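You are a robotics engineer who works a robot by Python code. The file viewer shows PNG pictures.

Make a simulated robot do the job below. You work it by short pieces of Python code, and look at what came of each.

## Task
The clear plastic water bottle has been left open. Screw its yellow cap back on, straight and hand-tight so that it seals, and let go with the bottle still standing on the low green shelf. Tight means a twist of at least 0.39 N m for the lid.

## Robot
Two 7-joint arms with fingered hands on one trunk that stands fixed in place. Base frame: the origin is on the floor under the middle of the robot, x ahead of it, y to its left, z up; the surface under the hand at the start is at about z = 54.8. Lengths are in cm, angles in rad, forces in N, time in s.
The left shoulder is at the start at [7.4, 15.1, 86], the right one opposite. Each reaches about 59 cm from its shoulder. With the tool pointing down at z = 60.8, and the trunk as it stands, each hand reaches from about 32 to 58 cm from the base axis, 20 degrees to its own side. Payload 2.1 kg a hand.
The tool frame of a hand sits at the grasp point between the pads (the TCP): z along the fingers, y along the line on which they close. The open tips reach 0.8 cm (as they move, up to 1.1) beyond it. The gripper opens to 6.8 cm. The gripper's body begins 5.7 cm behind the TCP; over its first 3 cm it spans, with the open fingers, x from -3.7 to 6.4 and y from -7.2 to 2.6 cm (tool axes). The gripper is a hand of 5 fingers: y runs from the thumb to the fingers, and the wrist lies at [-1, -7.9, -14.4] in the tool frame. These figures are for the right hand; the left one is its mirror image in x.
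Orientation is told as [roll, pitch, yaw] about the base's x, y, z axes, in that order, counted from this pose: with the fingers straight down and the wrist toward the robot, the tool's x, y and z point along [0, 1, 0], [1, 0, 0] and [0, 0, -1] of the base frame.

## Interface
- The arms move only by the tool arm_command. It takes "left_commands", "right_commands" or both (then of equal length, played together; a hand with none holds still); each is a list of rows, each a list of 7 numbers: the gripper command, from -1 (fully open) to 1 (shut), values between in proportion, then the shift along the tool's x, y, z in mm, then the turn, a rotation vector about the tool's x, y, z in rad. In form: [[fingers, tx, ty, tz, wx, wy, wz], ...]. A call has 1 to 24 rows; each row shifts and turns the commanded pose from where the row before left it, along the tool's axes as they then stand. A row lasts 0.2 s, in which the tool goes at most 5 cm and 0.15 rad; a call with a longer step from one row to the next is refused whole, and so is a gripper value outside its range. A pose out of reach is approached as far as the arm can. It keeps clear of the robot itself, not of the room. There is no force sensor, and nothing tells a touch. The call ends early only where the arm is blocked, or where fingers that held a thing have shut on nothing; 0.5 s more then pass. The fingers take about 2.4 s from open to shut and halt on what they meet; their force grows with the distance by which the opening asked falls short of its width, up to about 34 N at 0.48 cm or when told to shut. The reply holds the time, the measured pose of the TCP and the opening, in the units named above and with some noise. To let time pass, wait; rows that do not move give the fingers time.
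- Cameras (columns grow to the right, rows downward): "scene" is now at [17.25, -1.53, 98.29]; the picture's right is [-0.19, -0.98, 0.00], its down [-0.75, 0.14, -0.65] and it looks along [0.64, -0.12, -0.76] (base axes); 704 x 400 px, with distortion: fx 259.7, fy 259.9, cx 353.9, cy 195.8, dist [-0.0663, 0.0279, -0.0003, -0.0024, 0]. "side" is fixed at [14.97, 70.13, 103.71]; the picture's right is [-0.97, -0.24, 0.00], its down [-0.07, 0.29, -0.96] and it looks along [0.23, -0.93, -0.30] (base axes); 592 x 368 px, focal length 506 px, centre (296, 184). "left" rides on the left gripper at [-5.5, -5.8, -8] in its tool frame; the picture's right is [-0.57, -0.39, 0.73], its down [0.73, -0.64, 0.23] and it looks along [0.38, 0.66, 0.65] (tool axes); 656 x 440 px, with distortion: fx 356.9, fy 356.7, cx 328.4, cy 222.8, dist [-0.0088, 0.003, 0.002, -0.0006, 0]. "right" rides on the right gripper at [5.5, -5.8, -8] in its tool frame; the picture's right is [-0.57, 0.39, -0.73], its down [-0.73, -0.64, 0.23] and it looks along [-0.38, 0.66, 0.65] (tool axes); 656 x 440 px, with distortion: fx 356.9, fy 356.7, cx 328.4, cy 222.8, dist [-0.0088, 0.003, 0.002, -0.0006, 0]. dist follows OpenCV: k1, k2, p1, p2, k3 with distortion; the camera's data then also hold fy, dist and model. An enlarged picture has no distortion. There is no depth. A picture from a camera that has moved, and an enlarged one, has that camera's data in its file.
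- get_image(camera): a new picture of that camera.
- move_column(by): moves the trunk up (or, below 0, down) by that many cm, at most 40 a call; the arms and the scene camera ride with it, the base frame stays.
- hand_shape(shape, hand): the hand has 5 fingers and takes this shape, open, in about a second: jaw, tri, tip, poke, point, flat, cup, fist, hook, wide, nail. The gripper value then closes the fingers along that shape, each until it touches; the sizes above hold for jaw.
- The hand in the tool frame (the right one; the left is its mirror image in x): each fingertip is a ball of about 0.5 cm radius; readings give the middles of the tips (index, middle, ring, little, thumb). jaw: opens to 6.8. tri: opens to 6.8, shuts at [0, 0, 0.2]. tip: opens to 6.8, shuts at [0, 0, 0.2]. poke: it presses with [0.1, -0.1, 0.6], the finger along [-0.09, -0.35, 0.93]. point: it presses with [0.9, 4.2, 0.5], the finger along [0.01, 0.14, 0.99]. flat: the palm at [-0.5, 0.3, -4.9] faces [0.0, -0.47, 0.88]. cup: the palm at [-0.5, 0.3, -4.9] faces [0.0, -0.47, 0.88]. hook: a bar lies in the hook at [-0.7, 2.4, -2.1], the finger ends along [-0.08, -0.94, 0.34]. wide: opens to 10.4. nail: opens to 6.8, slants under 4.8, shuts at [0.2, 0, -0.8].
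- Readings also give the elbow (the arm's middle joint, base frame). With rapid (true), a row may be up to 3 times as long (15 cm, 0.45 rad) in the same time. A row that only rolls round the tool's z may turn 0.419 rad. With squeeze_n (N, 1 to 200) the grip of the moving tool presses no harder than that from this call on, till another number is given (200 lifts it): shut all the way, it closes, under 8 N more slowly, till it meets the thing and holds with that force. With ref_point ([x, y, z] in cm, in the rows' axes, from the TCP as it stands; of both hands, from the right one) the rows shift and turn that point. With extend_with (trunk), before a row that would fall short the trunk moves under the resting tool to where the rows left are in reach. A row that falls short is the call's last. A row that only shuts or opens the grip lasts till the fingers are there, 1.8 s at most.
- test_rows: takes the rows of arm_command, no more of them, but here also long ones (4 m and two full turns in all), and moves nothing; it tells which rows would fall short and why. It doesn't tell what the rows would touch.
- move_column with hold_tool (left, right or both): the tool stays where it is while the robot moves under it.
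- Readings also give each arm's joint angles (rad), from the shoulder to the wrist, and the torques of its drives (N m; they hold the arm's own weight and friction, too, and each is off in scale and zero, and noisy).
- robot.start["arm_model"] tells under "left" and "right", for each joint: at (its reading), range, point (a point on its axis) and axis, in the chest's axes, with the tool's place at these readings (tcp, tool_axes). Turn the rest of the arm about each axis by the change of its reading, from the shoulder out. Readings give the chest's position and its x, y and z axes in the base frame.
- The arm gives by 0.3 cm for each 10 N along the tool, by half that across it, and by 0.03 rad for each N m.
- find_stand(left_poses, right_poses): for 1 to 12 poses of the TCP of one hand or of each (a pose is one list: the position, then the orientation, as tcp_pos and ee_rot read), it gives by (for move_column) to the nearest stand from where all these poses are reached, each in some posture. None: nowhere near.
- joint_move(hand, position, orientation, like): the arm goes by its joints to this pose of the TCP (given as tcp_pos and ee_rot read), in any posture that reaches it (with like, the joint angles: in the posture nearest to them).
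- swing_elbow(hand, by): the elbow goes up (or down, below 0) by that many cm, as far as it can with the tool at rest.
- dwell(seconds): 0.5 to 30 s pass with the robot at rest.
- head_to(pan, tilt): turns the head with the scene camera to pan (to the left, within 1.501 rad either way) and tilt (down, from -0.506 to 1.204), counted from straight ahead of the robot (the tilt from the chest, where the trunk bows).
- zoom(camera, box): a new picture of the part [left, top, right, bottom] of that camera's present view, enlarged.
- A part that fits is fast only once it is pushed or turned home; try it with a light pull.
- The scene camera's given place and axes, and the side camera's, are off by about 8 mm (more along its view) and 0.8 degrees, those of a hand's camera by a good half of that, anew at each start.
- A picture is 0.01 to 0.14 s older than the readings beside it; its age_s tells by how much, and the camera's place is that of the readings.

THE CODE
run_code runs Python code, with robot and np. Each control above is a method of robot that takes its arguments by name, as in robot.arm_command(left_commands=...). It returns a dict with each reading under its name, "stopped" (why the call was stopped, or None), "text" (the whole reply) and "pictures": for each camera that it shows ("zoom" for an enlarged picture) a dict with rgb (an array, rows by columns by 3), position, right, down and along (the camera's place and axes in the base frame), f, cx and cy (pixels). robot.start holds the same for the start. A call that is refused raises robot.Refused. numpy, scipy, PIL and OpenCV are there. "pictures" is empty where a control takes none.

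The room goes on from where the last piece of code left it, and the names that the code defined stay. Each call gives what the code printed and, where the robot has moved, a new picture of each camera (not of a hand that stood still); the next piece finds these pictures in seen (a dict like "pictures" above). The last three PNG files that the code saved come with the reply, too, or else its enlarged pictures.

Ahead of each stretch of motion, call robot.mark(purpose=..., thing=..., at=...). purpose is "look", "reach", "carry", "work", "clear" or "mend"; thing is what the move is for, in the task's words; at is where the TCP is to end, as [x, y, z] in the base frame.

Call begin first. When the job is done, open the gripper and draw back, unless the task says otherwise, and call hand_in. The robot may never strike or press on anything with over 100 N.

Request:
begin()

```text
The code runs in /workdir/runs/start0.
time: 0.0
left_tcp_pos: [34.34, 23.39, 89.82]
left_ee_rot: [-0.002, 0.002, -0.001]
left_finger_gap: 6.74
left_shape: jaw
left_fingertips: [[-0.42, 3.85, 0.2], [0.69, 3.9, 0.29], [1.9, 3.89, -0.1], [2.81, 3.69, -1.33], [0.03, -3.89, 0.14]]
left_joint angles: [1.819, 1.11, -0.599, 1.96, 1.445, -2.016, 0.686]
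left_joint torques: [3.46, 0.1, 1.51, -0.21, -0.23, 0.16, 0.03]
left_elbow: [18.52, 33.77, 88.14]
right_tcp_pos: [39.02, -14.14, 98.27]
right_ee_rot: [-0.002, 0.003, 0.0]
right_finger_gap: 6.77
right_shape: jaw
right_fingertips: [[0.37, 3.89, 0.24], [-0.67, 3.94, 0.33], [-1.84, 3.87, -0.03], [-2.75, 3.69, -1.26], [0.01, -3.9, 0.12]]
right_joint angles: [2.349, 0.595, -1.028, 1.396, 1.377, -2.019, 0.73]
right_joint torques: [4.7, -0.85, 2.0, -0.17, -0.16, 0.16, -0.01]
right_elbow: [23.36, -25.55, 96.94]
trunk travel left (down, up): [-10.4, 80.0]
chest position: [5.93, 0.1, 86.47]
chest axes: [[0.9691, -0.0004, -0.2468], [0.0002, 1.0, -0.0006], [0.2468, 0.0006, 0.9691]]
head pan, tilt: [-0.188, 0.862]
at 0 s; pictures: scene, right, left, side
```

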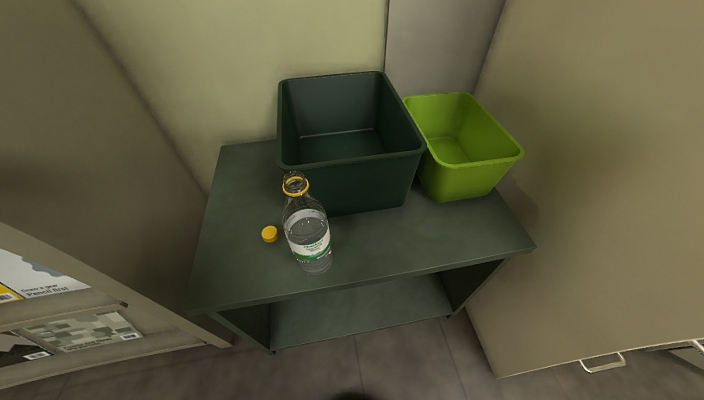

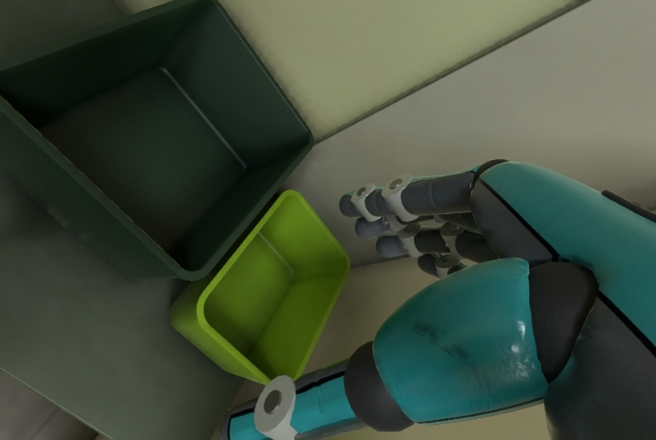

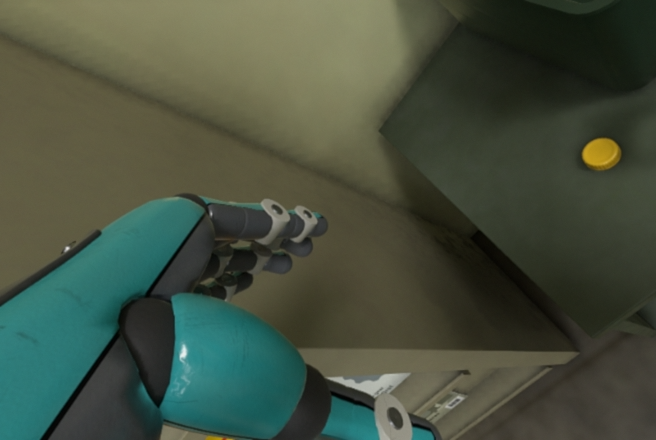

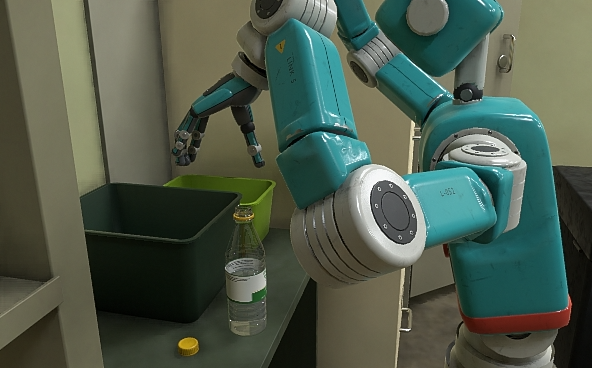

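```python
import json
print(robot.start.keys())
print(json.dumps(robot.start["arm_model"]))
for k,p in robot.start['pictures'].items():
    print(k,{a:(b if a!='rgb' else b.shape) for a,b in p.items()})
from PIL import Image
Z={}
Z['s1']=robot.zoom(camera='scene',box=[240,160,360,280])['pictures']['zoom']
Z['d1']=robot.zoom(camera='side',box=[150,195,320,365])['pictures']['zoom']
Z['l1']=robot.zoom(camera='left',box=[560,115,640,195])['pictures']['zoom']
for k,p in Z.items():
    print(k,{a:(b if a!='rgb' else b.shape) for a,b in p.items()})
```

```text
dict_keys(['stopped', 'text', 'time', 'left_tcp_pos', 'left_ee_rot', 'left_finger_gap', 'left_shape', 'left_fingertips', 'left_joint angles', 'left_joint torques', 'left_elbow', 'right_tcp_pos', 'right_ee_rot', 'right_finger_gap', 'right_shape', 'right_fingertips', 'right_joint angles', 'right_joint torques', 'right_elbow', 'trunk travel left (down, up)', 'chest position', 'chest axes', 'head pan, tilt', 'pictures', 'arm_model'])
{"left": {"at": [1.81898, 1.10968, -0.599, 1.96, 1.44583, -2.01603, 0.68644], "range": [[-1.15192, 2.96706], [-0.40143, 2.56563], [-2.56563, 2.56563], [0.03491, 2.51327], [-2.86234, 2.86234], [-2.00713, 2.00713], [-3.00197, 3.00197]], "point": [[1.54, 9.11, -0.05], [1.54, 15.03, -0.04], [4.36, 20.9, 0.69], [11.66, 33.95, 4.75], [13.57, 32.12, 11.16], [14.9, 24.27, 22.32], [19.21, 24.27, 18.9]], "axis": [[0.0002, -1.0, -0.0006], [-0.2508, -0.0006, 0.968], [-0.4306, -0.8955, -0.1122], [0.8575, -0.3672, -0.3604], [-0.0972, 0.5724, -0.8142], [-0.3944, -0.7733, -0.4965], [-0.7829, -0.0001, 0.6222]], "slides": [false, false, false, false, false, false, false], "tcp": [26.18, 23.29, 10.38], "tool_axes": [[0.0001, 1.0, 0.0004], [0.968, -0.0002, 0.2508], [0.2508, 0.0004, -0.968]]}, "right": {"at": [2.34869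, 0.59463, -1.02817, 1.39696, 1.37672, -2.01952, 0.73042], "range": [[-1.15192, 2.96706], [-0.40143, 2.56563], [-2.56563, 2.56563], [0.03491, 2.51327], [-2.86234, 2.86234], [-2.00713, 2.00713], [-3.00197, 3.00197]], "point": [[1.55, -9.22, -0.06], [1.55, -15.14, -0.06], [5.39, -18.81, 3.76], [14.31, -25.58, 14.48], [16.29, -23.41, 20.76], [17.35, -15.17, 31.66], [21.65, -15.17, 28.24]], "axis": [[0.0002, -1.0, -0.0006], [0.7055, 0.0005, -0.7087], [0.5871, -0.5605, 0.584], [-0.8091, -0.428, 0.4026], [0.0775, 0.6014, 0.7952], [0.4155, -0.7445, 0.5225], [0.7829, 0.0003, -0.6222]], "slides": [false, false, false, false, false, false, false], "tcp": [28.62, -14.18, 19.72], "tool_axes": [[-0.0006, 1.0, -0.0003], [0.968, 0.0006, 0.2508], [0.2508, -0.0001, -0.968]]}}
scene {'position': array([17.25, -1.53, 98.29]), 'right': array([-0.1882, -0.9821,  0.0016]), 'down': array([-0.749 ,  0.1425, -0.647 ]), 'along': array([ 0.6352, -0.123 , -0.7625]), 'f': 259.7, 'cx': 353.9, 'cy': 195.8, 'fy': 259.9, 'dist': array([-0.0663,  0.0279, -0.0003, -0.0024,  0.    ]), 'model': 'radial', 'age_s': 0.044, 'rgb': (400, 704, 3)}
right {'position': array([ 33.26,  -8.47, 106.27]), 'right': array([ 0.3877, -0.5652,  0.7282]), 'down': array([-0.6409, -0.733 , -0.2278]), 'along': array([ 0.6625, -0.3785, -0.6464]), 'f': 356.9, 'cx': 328.4, 'cy': 222.8, 'fy': 356.7, 'dist': array([-0.0088,  0.003 ,  0.002 , -0.0006,  0.    ]), 'model': 'radial', 'age_s': 0.036, 'rgb': (440, 656, 3)}
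left {'position': array([28.52, 17.83, 97.74]), 'right': array([-0.3887, -0.5665, -0.7266]), 'down': array([-0.6389,  0.7339, -0.2304]), 'along': array([ 0.6639,  0.3747, -0.6472]), 'f': 356.9, 'cx': 328.4, 'cy': 222.8, 'fy': 356.7, 'dist': array([-0.0088,  0.003 ,  0.002 , -0.0006,  0.    ]), 'model': 'radial', 'age_s': 0.037, 'rgb': (440, 656, 3)}
side {'position': array([ 14.97,  70.13, 103.71]), 'right': array([-0.9702, -0.2425,  0.    ]), 'down': array([-0.0717,  0.2867, -0.9554]), 'along': array([ 0.2317, -0.9268, -0.2955]), 'f': 505.5, 'cx': 296.0, 'cy': 184.0, 'age_s': 0.071, 'rgb': (368, 592, 3)}
s1 {'position': array([17.25, -1.53, 98.29]), 'right': array([-0.1882, -0.9821,  0.0016]), 'down': array([-0.749 ,  0.1425, -0.647 ]), 'along': array([ 0.6352, -0.123 , -0.7625]), 'f': 847.2, 'cx': 530.1, 'cy': 117.9, 'age_s': 0.044, 'rgb': (397, 704, 3)}
d1 {'position': array([ 14.97,  70.13, 103.71]), 'right': array([-0.9702, -0.2425,  0.    ]), 'down': array([-0.0717,  0.2867, -0.9554]), 'along': array([ 0.2317, -0.9268, -0.2955]), 'f': 1094.3, 'cx': 428.0, 'cy': -23.8, 'age_s': 0.071, 'rgb': (368, 592, 3)}
l1 {'position': array([28.52, 17.83, 97.74]), 'right': array([-0.3887, -0.5665, -0.7266]), 'down': array([-0.6389,  0.7339, -0.2304]), 'along': array([ 0.6639,  0.3747, -0.6472]), 'f': 1953.5, 'cx': -1168.8, 'cy': 598.3, 'age_s': 0.037, 'rgb': (444, 656, 3)}
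at 0 s; pictures: 002_zoom.png, 003_zoom.png, 004_zoom.png
```

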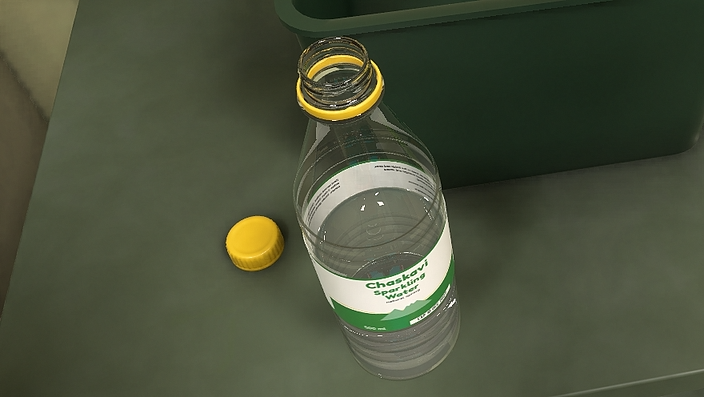

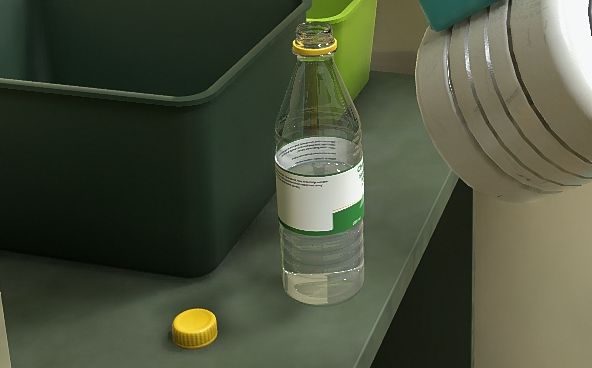

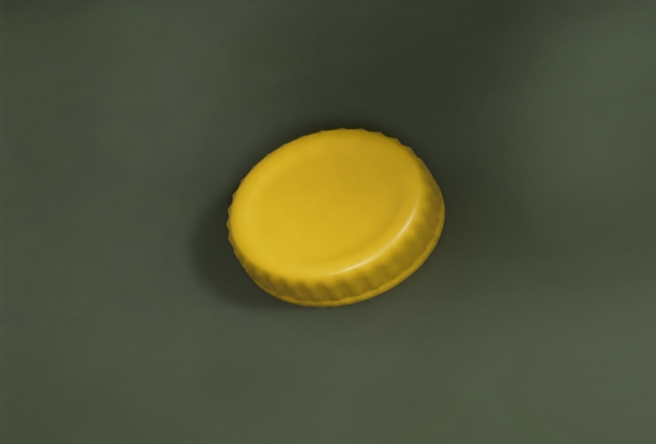

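```python
import cv2
from scipy.spatial.transform import Rotation as Rot
from scipy.optimize import least_squares
def ray(p,u,v):
    if 'dist' in p:
        K=np.array([[p['f'],0,p['cx']],[0,p.get('fy',p['f']),p['cy']],[0,0,1]])
        x,y=cv2.undistortPoints(np.array([[[u,v]]],float),K,np.array(p['dist']))[0,0]
    else:
        x=(u-p['cx'])/p['f'];y=(v-p['cy'])/p['f']
    d=p['right']*x+p['down']*y+p['along']
    return np.array(p['position']),d/np.linalg.norm(d)
def proj(p,X):
    X=np.atleast_2d(X)-p['position']
    c=np.stack([X@p['right'],X@p['down'],X@p['along']],1)
    if 'dist' in p:
        K=np.array([[p['f'],0,p['cx']],[0,p.get('fy',p['f']),p['cy']],[0,0,1]])
        return cv2.projectPoints(c,np.zeros(3),np.zeros(3),K,np.array(p['dist']))[0][:,0]
    return np.stack([p['cx']+p['f']*c[:,0]/c[:,2],p['cy']+p['f']*c[:,1]/c[:,2]],1)
def tri(rs):
    A=np.zeros((3,3));b=np.zeros(3)
    for o,d in rs:
        M=np.eye(3)-np.outer(d,d);A+=M;b+=M@o
    X=np.linalg.solve(A,b)
    return X,[round(float(np.linalg.norm(np.cross(X-o,d))),2) for o,d in rs]
def onz(p,u,v,z):
    o,d=ray(p,u,v);return o+d*(z-o[2])/d[2]
np.set_printoptions(precision=3,suppress=True)
print('cap top',tri([ray(Z['s1'],252,236.5),ray(Z['d1'],194,320.5),ray(Z['l1'],327,203)]))
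print(tri([ray(Z['s1'],252,236.5),ray(Z['d1'],194,320.5)]),tri([ray(Z['s1'],252,236.5),ray(Z['l1'],327,203)]),tri([ray(Z['d1'],194,320.5),ray(Z['l1'],327,203)]))
print('mouth',tri([ray(Z['s1'],334,64),ray(Z['d1'],314,28)]))
print('ring',tri([ray(Z['s1'],340,86),ray(Z['d1'],314.5,46)]))
print('base',tri([ray(Z['s1'],403,331),ray(Z['d1'],323.5,282)]))
Z['s2']=robot.zoom(camera='scene',box=[262,160,332,226])['pictures']['zoom']
Z['d2']=robot.zoom(camera='side',box=[214,195,274,256])['pictures']['zoom']
Z['d3']=robot.zoom(camera='side',box=[170,295,280,365])['pictures']['zoom']
```

```text
cap top (array([46.419,  9.749, 57.077]), [0.77, 0.96, 0.87])
(array([46.745,  9.182, 57.011]), [0.71, 0.71]) (array([47.403,  9.875, 54.345]), [0.31, 0.31]) (array([45.859, 10.893, 58.611]), [0.55, 0.55])
mouth (array([39.95 ,  1.37 , 76.792]), [0.75, 0.75])
ring (array([39.99 ,  1.363, 75.485]), [0.69, 0.69])
base (array([39.708,  1.238, 56.296]), [0.8, 0.8])
at 0 s; pictures: 005_zoom.png, 006_zoom.png, 007_zoom.png
```

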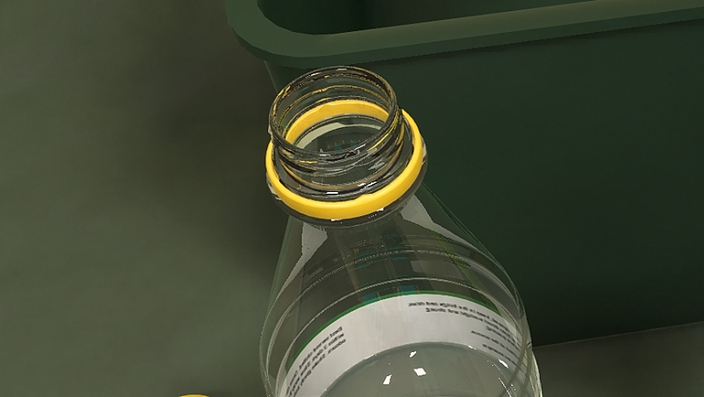

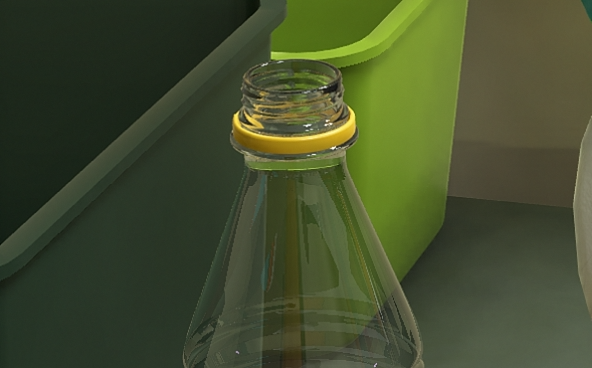

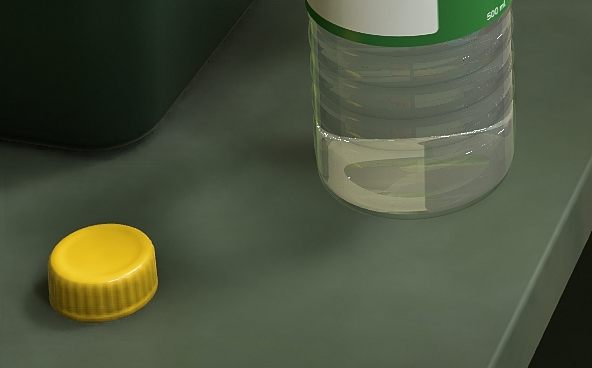

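```python
R0=np.array([[0,1,0],[1,0,0],[0,0,-1]],float).T
def Rof(rpy): return Rot.from_euler('xyz',rpy).as_matrix()@R0
def rpyof(R): return Rot.from_matrix(R@R0.T).as_euler('xyz')
def tips(r,h):
    R=Rof(r[h+'_ee_rot']);return np.array(r[h+'_tcp_pos'])+np.array(r[h+'_fingertips'])@R.T
S=robot.start
Z['d4']=robot.zoom(camera='side',box=[165,110,275,178])['pictures']['zoom']
def draw(p,pts,name,rad=0.5,scale=1,col=(255,0,0)):
    im=cv2.resize(p['rgb'].copy(),None,fx=scale,fy=scale,interpolation=cv2.INTER_CUBIC)
    for X in np.atleast_2d(pts):
        u=proj(p,X)[0];d=(X-p['position'])@p['along']
        cv2.circle(im,(int(round(u[0]*scale)),int(round(u[1]*scale))),max(1,int(rad*p['f']/d*scale)),col,1)
    Image.fromarray(im).save(name)
draw(Z['d4'],tips(S,'right'),'a.png',scale=2)
draw(S['pictures']['left'],tips(S,'left'),'b.png',scale=2)
draw(S['pictures']['right'],tips(S,'right'),'c.png',scale=2)
print(proj(Z['d4'],tips(S,'right')))
```

```text
[[ 490.902 -253.652]
 [ 499.755 -252.94 ]
 [ 512.847 -266.76 ]
 [ 525.846 -307.37 ]
 [ 733.493 -255.123]]
at 0 s; pictures: a.png, b.png, c.png
```

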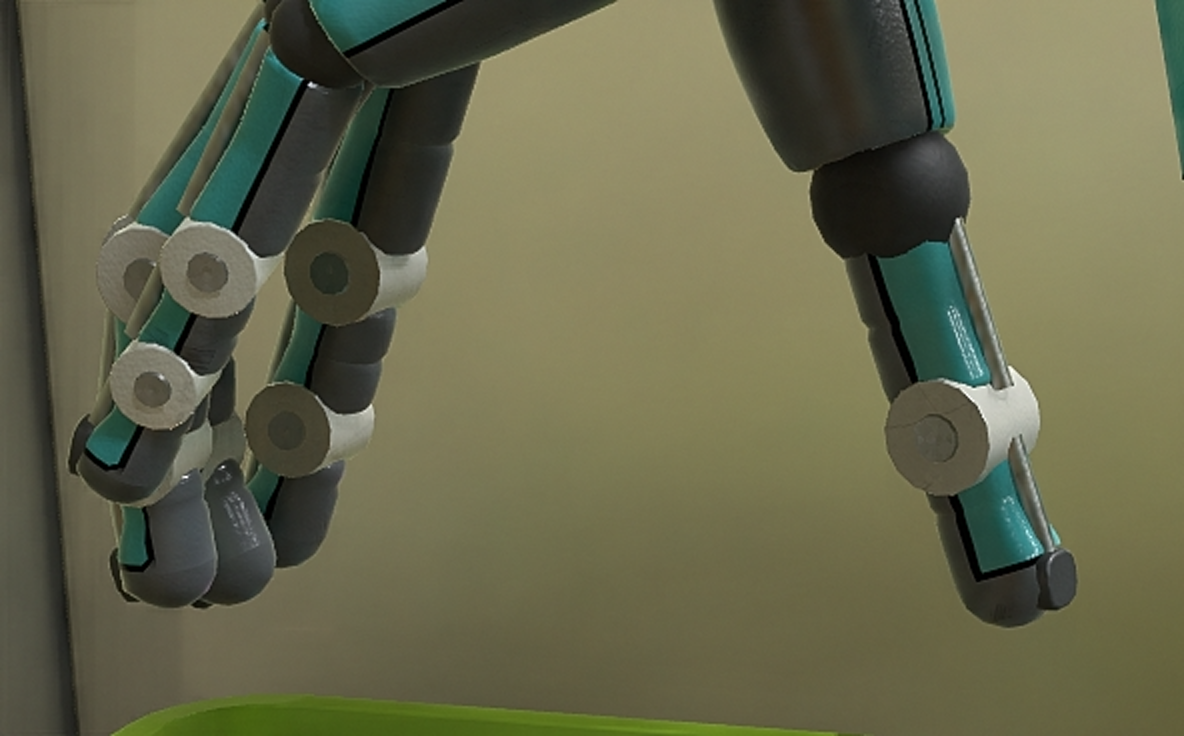

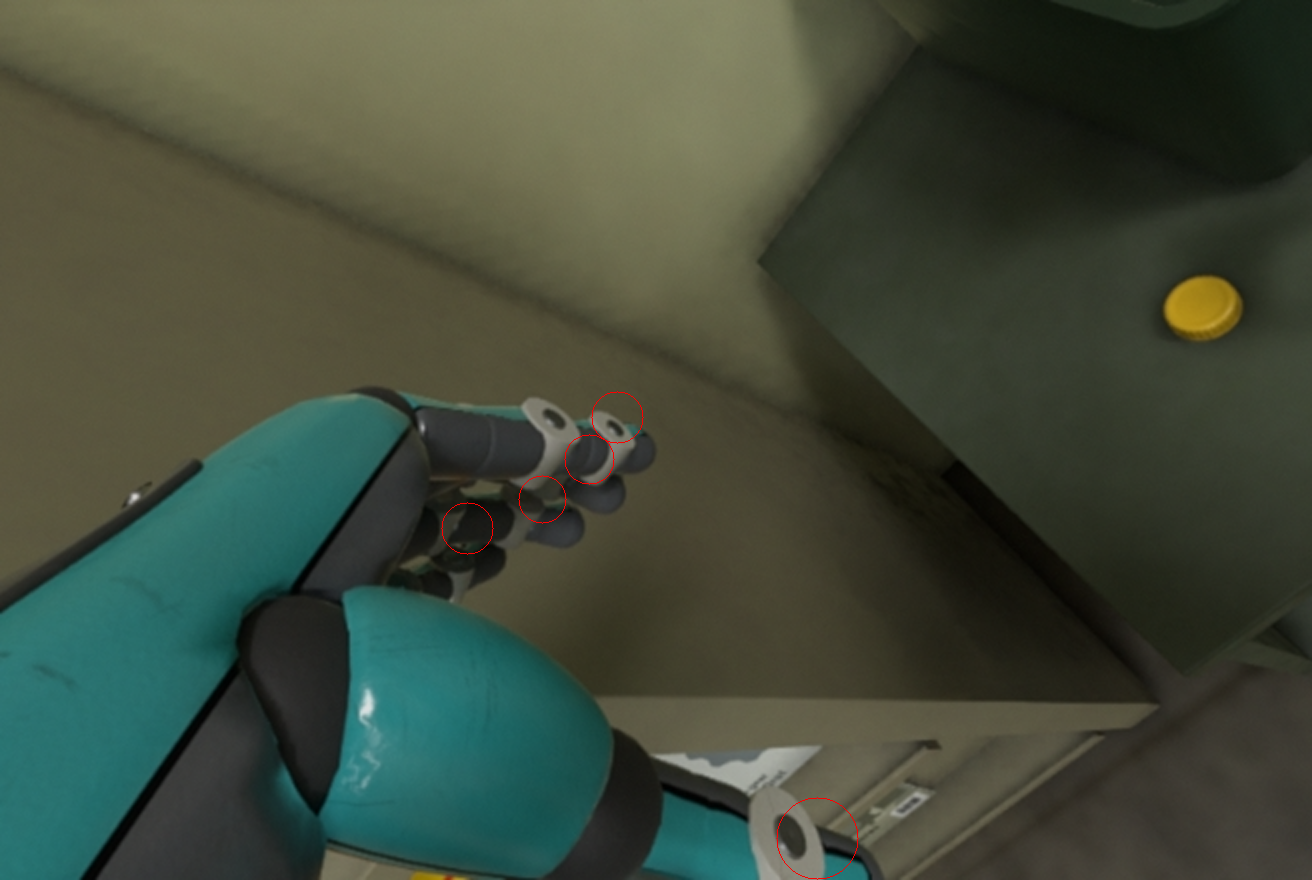

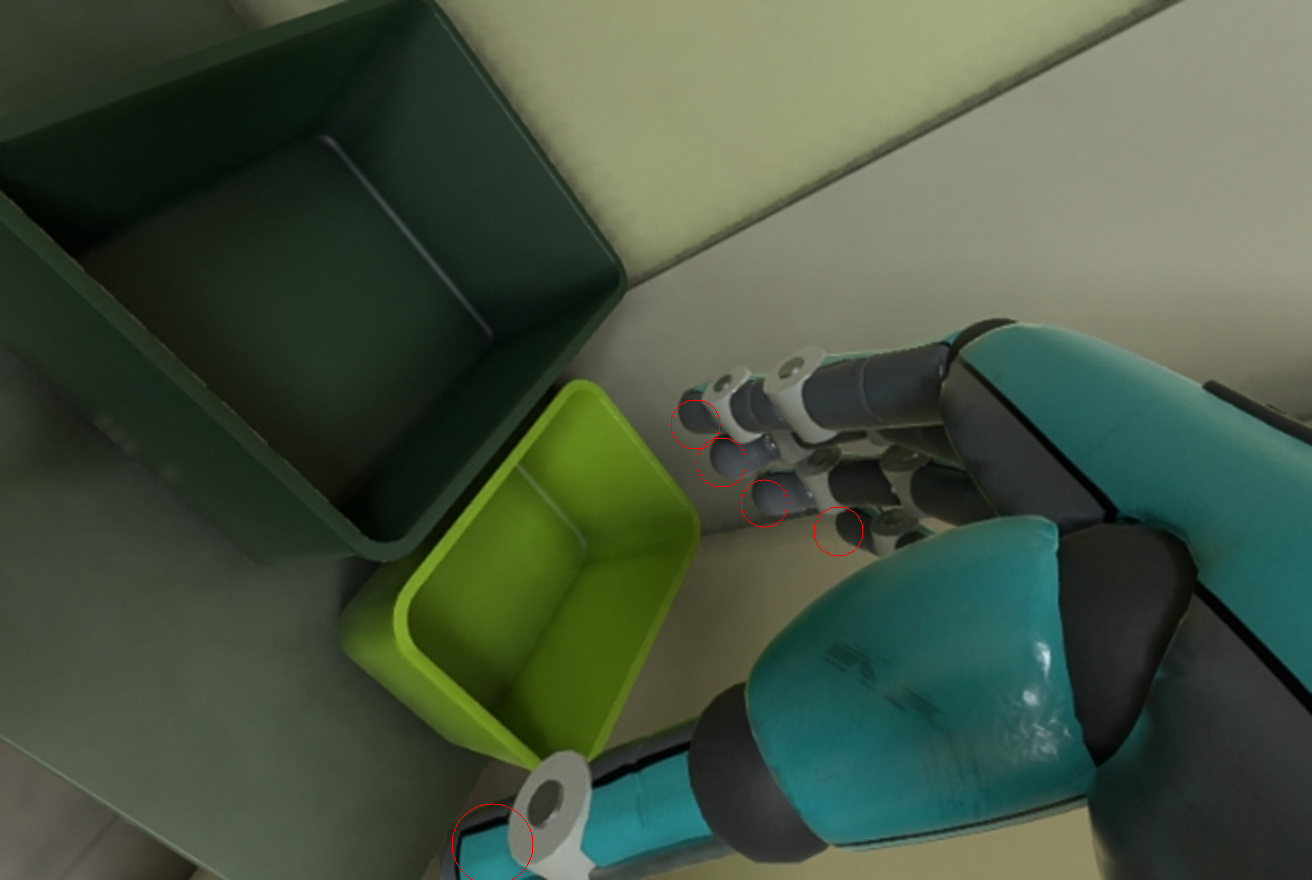

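```python
draw(Z['d4'],tips(S,'left'),'a.png',scale=2)
print(proj(Z['d4'],tips(S,'left'))*2, Z['d4']['f'])
Z['s3']=robot.zoom(camera='scene',box=[170,55,550,330])['pictures']['zoom']
def up(p,name,s=2,gamma=1.0):
    im=cv2.resize(p['rgb'],None,fx=s,fy=s,interpolation=cv2.INTER_CUBIC)
    im=(255*(im/255.)**gamma).astype(np.uint8)
    Image.fromarray(im).save(name)
up(Z['s3'],'b.png',2,0.6)
up(S['pictures']['side'],'c.png',2,0.6)
```

```text
[[ 276.923  623.001]
 [ 222.313  661.602]
 [ 163.007  655.867]
 [ 128.24   554.097]
 [1016.205  680.879]] 2720.7
at 0 s; pictures: a.png, b.png, c.png
```

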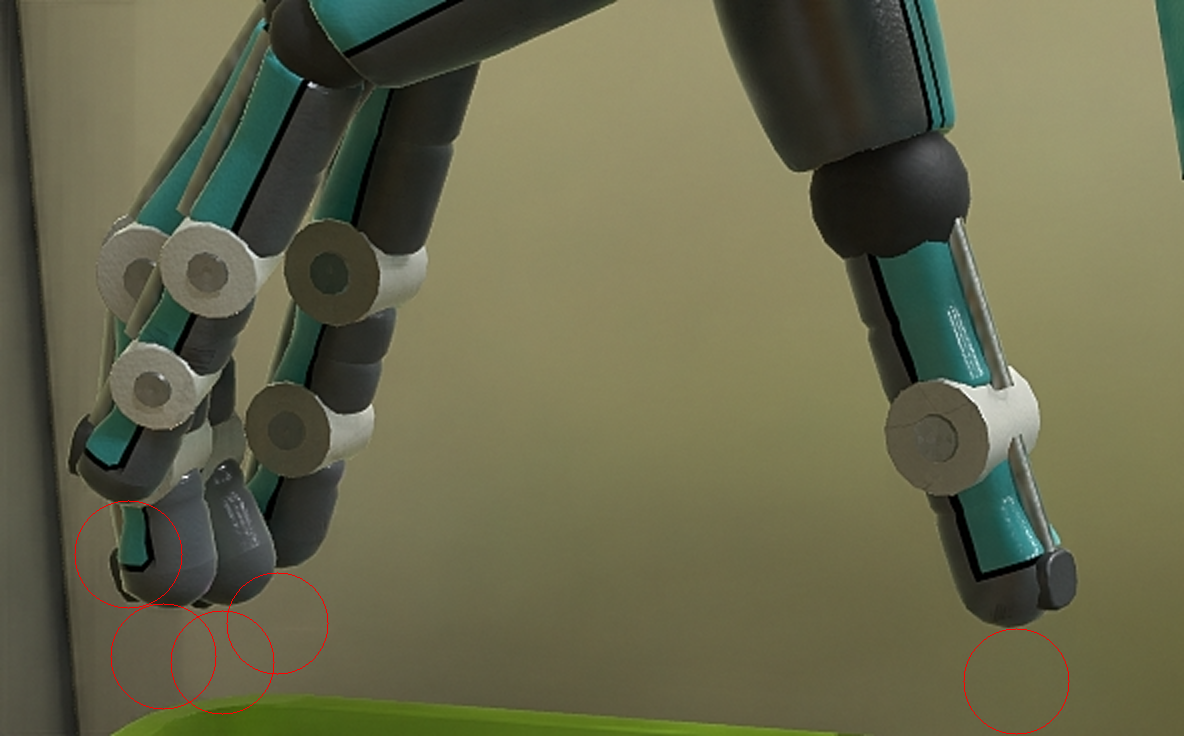

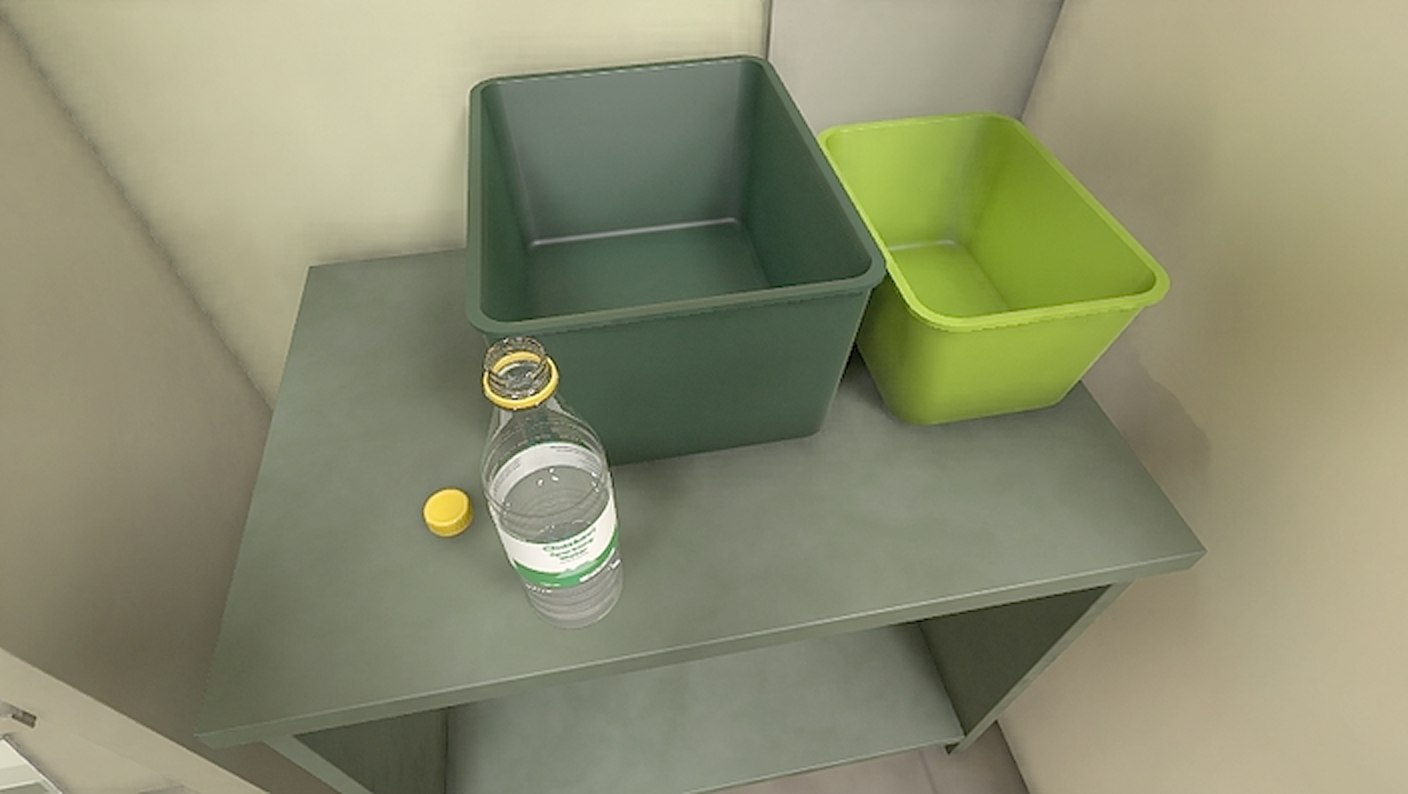

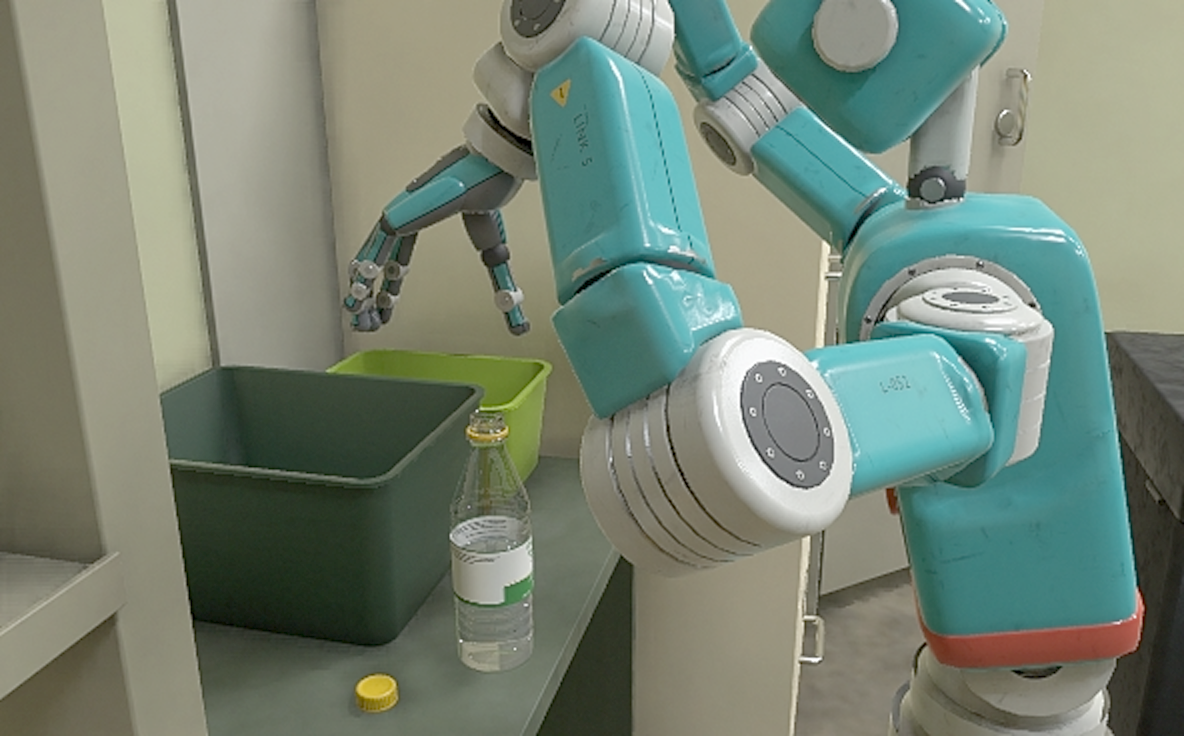

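```python
Z['l2']=robot.zoom(camera='left',box=[200,190,350,300])['pictures']['zoom']
Z['r2']=robot.zoom(camera='right',box=[320,170,470,280])['pictures']['zoom']
Z['l3']=robot.zoom(camera='left',box=[340,110,656,360])['pictures']['zoom']
up(Z['l2'],'a.png',2,0.6);up(Z['r2'],'b.png',2,0.6);up(Z['l3'],'c.png',2,0.6)
```

```text
at 0 s; pictures: a.png, b.png, c.png
```

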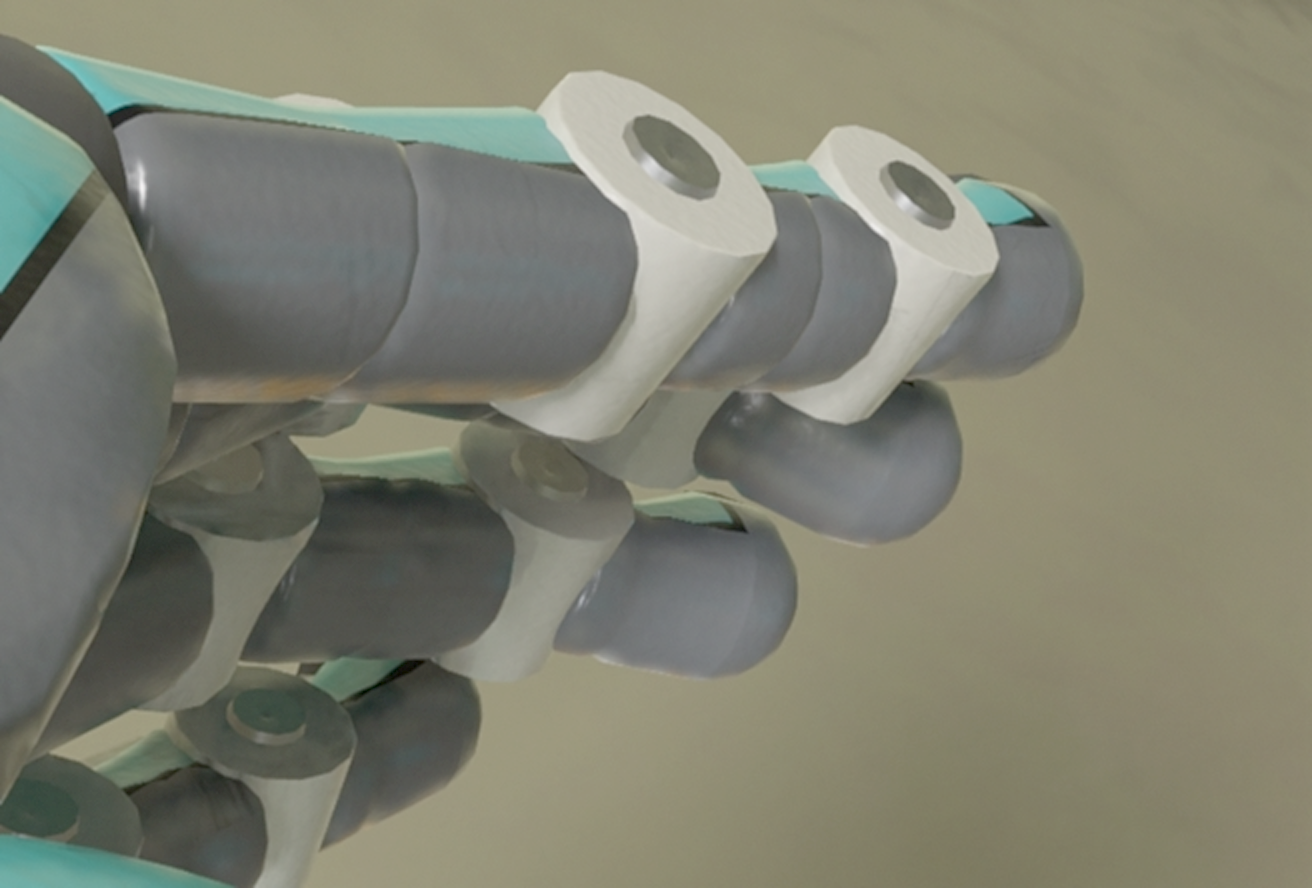

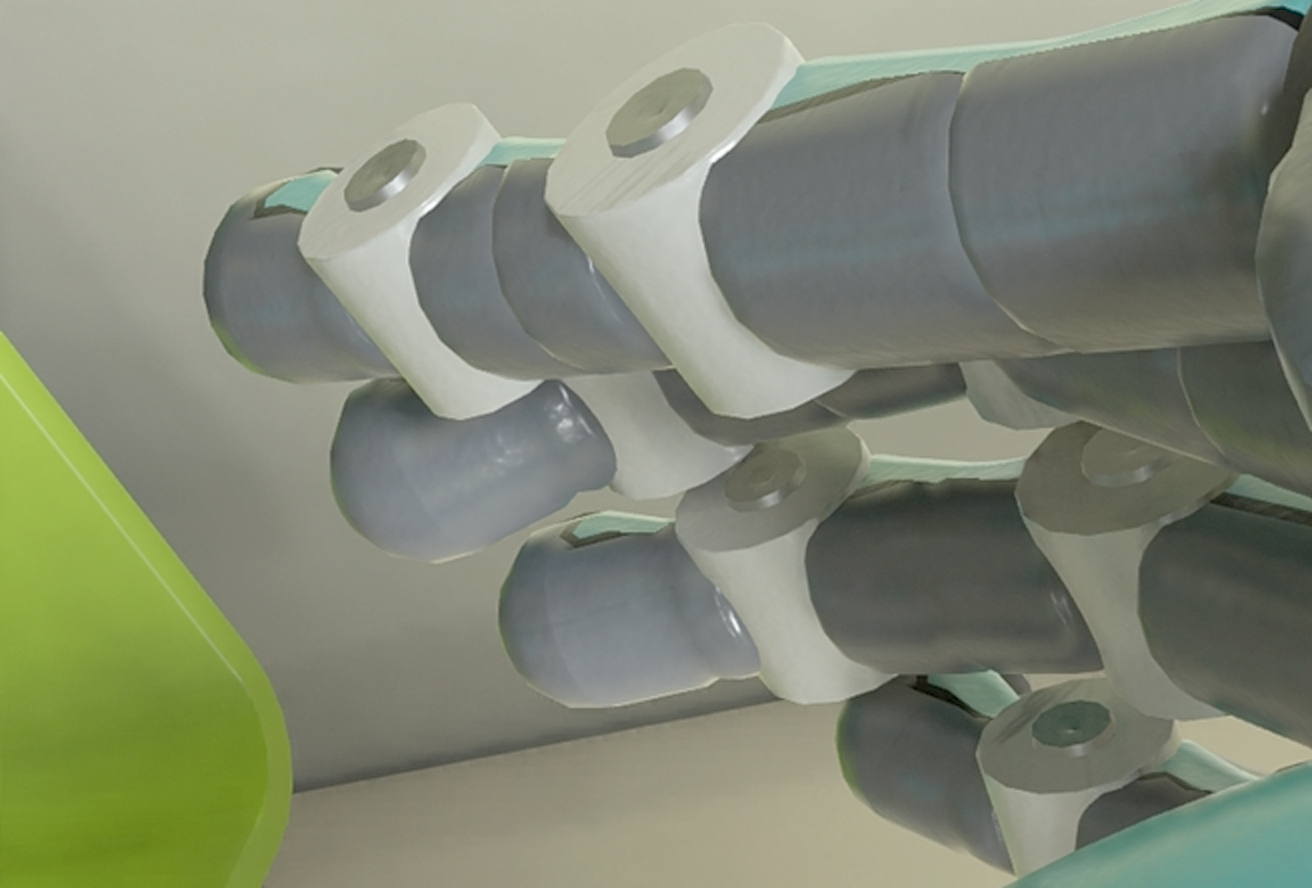

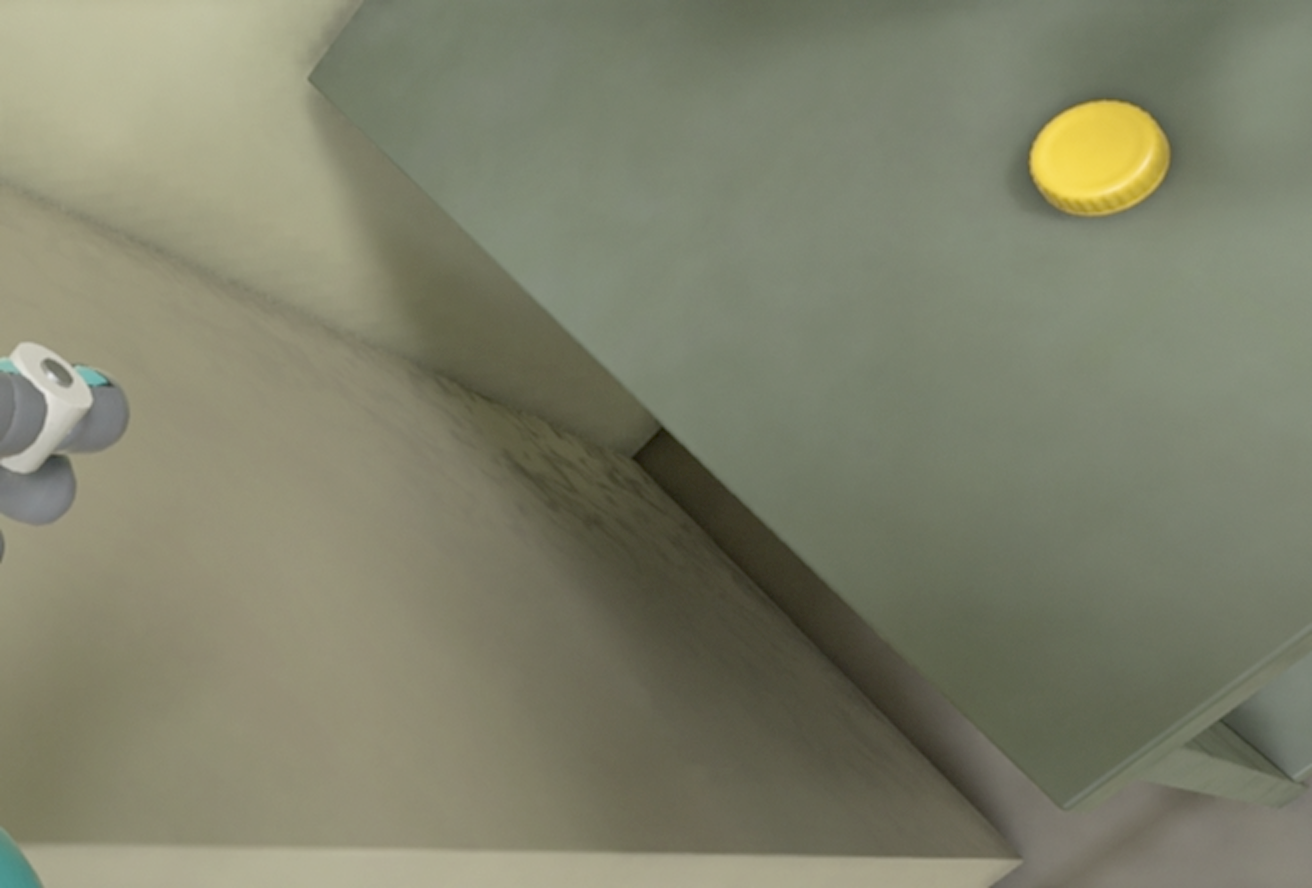

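```python
CAMS=['scene','side','left','right']
CAL={c:np.zeros(6) for c in CAMS}
def cor(p,c,cal=None):
    v=(cal or CAL)[c]
    Rc=np.stack([p['right'],p['down'],p['along']],1)
    q=dict(p);q['position']=p['position']+Rc@v[:3]
    R2=Rc@Rot.from_rotvec(v[3:]).as_matrix()
    q['right'],q['down'],q['along']=R2.T
    return q
OBS=[] # cam, pic, point, u, v, sigma_cm
def ob(c,p,pt,u,v,s,sc=1): OBS.append((c,{k:w for k,w in p.items() if k!='rgb'},pt,u/sc,v/sc,s))
tl=tips(S,'left');tr=tips(S,'right')
for X,(u,v) in zip(tl,[(277,517),(224,555),(165,555),(127,450),(1012,575)]): ob('side',Z['d4'],X,u,v,0.08,2)
for X,(u,v) in zip(tl,[(983,280),(868,452),(706,586),(398,722)]): ob('left',Z['l2'],X,u,v,0.07,2)
for X,(u,v) in zip(tr,[(308,279),(428,465),(596,610),(922,745)]): ob('right',Z['r2'],X,u,v,0.07,2)
ob('scene',Z['s1'],'cap',252,236.5,0.08);ob('side',Z['d3'],'cap',102,254,0.08);ob('left',Z['l1'],'cap',327,205,0.15)
ob('scene',Z['s2'],'mouth',334,114,0.06);ob('side',Z['d2'],'mouth',292,77,0.06)
ob('scene',Z['s3'],'BL',310,267,0.15,2);ob('left',Z['l3'],'BL',308,78,0.2,2)
ob('scene',Z['s3'],'FL',197,735,0.15,2);ob('left',Z['l3'],'FL',1064,808,0.2,2)
ob('scene',Z['s3'],'FR',1206,550,0.15,2)
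ob('scene',Z['s3'],'b1',533,243,0.4,2);ob('right',S['pictures']['right'],'b1',327,139,0.4,2)
ob('scene',Z['s3'],'b2',738,221,0.4,2);ob('right',S['pictures']['right'],'b2',492,337,0.4,2)
PTS={'cap':[46.7,9.7,56.4],'mouth':[40,1.3,76],'BL':[70,20,54.8],'FL':[34,20,54.8],'FR':[34,-40,54.8],'b1':[68,0,56],'b2':[68,-18,56]}
ZP={'cap':(56.4,0.2),'BL':(54.8,0.1),'FL':(54.8,0.1),'FR':(54.8,0.1)}
def BA(verbose=True):
    keys=list(PTS)
    def unpack(x):
        return {c:x[6*i:6*i+6] for i,c in enumerate(CAMS)},{k:x[24+3*i:27+3*i] for i,k in enumerate(keys)}
    def res(x,det=False):
        cal,P=unpack(x);r=[];D=[]
        for c,p,pt,u,v,s in OBS:
            X=P[pt] if isinstance(pt,str) else pt
            q=cor(p,c,cal);o,d=ray(q,u,v)
            e=(X-o)-d*((X-o)@d)
            r+=list(e/s);D.append((c,pt if isinstance(pt,str) else 'tip',e))
        for c in CAMS:
            k=1 if c in('scene','side') else 0.55
            r+=list(cal[c][:3]/(np.array([.6,.6,.9])*k))+list(cal[c][3:]/(0.01*k))
        for k,(z,s) in ZP.items(): r.append((P[k][2]-z)/s)
        return D if det else np.array(r)
    x0=np.concatenate([CAL[c] for c in CAMS]+[PTS[k] for k in keys])
    s=least_squares(res,x0)
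    cal,P=unpack(s.x);CAL.update(cal);PTS.update(P)
    sd=np.sqrt(np.diag(np.linalg.pinv(s.jac.T@s.jac)));cs,Ps=unpack(sd)
    print('cost',s.cost)
    for c in CAMS: print(c,CAL[c],cs[c])
    for k in keys: print(k,P[k],Ps[k])
    if verbose:
        for d in res(s.x,True): print(d)
BA()
sc=cor(Z['s3'],'scene');sd_=cor(S['pictures']['side'],'side');rc=cor(S['pictures']['right'],'right')
print('bin rim FL',tri([ray(sc,480/2,322/2),ray(sd_,372/2,483/2)]))
print('bin rim FR',tri([ray(sc,880/2,277/2),ray(sd_,481/2,388/2),ray(rc,380/2,560/2)]))
```

```text
cost 8.404953971402149
scene [-0.353 -0.357 -0.095  0.002 -0.007 -0.003] [0.407 0.261 0.45  0.006 0.007 0.007]
side [-0.087  0.495 -0.243 -0.01   0.003 -0.001] [0.338 0.295 0.437 0.005 0.006 0.006]
left [-0.263 -0.561 -0.223  0.003 -0.002  0.   ] [0.086 0.08  0.24  0.005 0.005 0.005]
right [-0.168  0.196  0.493 -0.001 -0.001 -0.   ] [0.09  0.077 0.281 0.005 0.005 0.005]
cap [46.907  9.991 56.374] [0.211 0.215 0.169]
mouth [40.19   1.966 76.25 ] [0.201 0.265 0.159]
BL [77.926 24.002 54.797] [0.445 0.277 0.1  ]
FL [34.837 24.073 54.801] [0.245 0.257 0.099]
FR [ 34.973 -40.7    54.8  ] [0.434 0.697 0.1  ]
b1 [76.042  2.597 56.018] [2.054 0.487 1.879]
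b2 [ 76.091 -17.514  55.95 ] [2.212 0.639 2.091]
('side', 'tip', array([ 0.006,  0.011, -0.028]))
('side', 'tip', array([ 0.016,  0.014, -0.022]))
('side', 'tip', array([ 0.017, -0.004,  0.042]))
('side', 'tip', array([-0.014, -0.013,  0.02 ]))
('side', 'tip', array([-0.012,  0.   , -0.015]))
('left', 'tip', array([-0.012, -0.019, -0.025]))
('left', 'tip', array([ 0.022, -0.063, -0.024]))
('left', 'tip', array([-0.017,  0.083,  0.058]))
('left', 'tip', array([ 0.018, -0.014,  0.006]))
('right', 'tip', array([-0.022, -0.053,  0.008]))
('right', 'tip', array([ 0.03 ,  0.063, -0.013]))
('right', 'tip', array([-0.027, -0.055,  0.018]))
('right', 'tip', array([ 0.018,  0.041, -0.027]))
('scene', 'cap', array([-0.003,  0.002, -0.002]))
('side', 'cap', array([-0.004, -0.005,  0.003]))
('left', 'cap', array([0.026, 0.01 , 0.01 ]))
('scene', 'mouth', array([ 0.004, -0.   ,  0.004]))
('side', 'mouth', array([-0.004,  0.   , -0.004]))
('scene', 'BL', array([-0.008,  0.018, -0.   ]))
('left', 'BL', array([ 0.014, -0.033,  0.011]))
('scene', 'FL', array([ 0.008, -0.011, -0.003]))
('left', 'FL', array([-0.014,  0.019,  0.001]))
('scene', 'FR', array([ 0., -0.,  0.]))
('scene', 'b1', array([-0.016, -0.06 , -0.027]))
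('right', 'b1', array([0.016, 0.06 , 0.027]))
('scene', 'b2', array([0.041, 0.1  , 0.017]))
('right', 'b2', array([-0.041, -0.1  , -0.017]))
bin rim FL (array([48.875,  4.593, 70.852]), [0.04, 0.04])
bin rim FR (array([ 48.233, -18.712,  70.999]), [0.11, 0.08, 0.12])
at 0 s; pictures: none, as the robot has not moved
```

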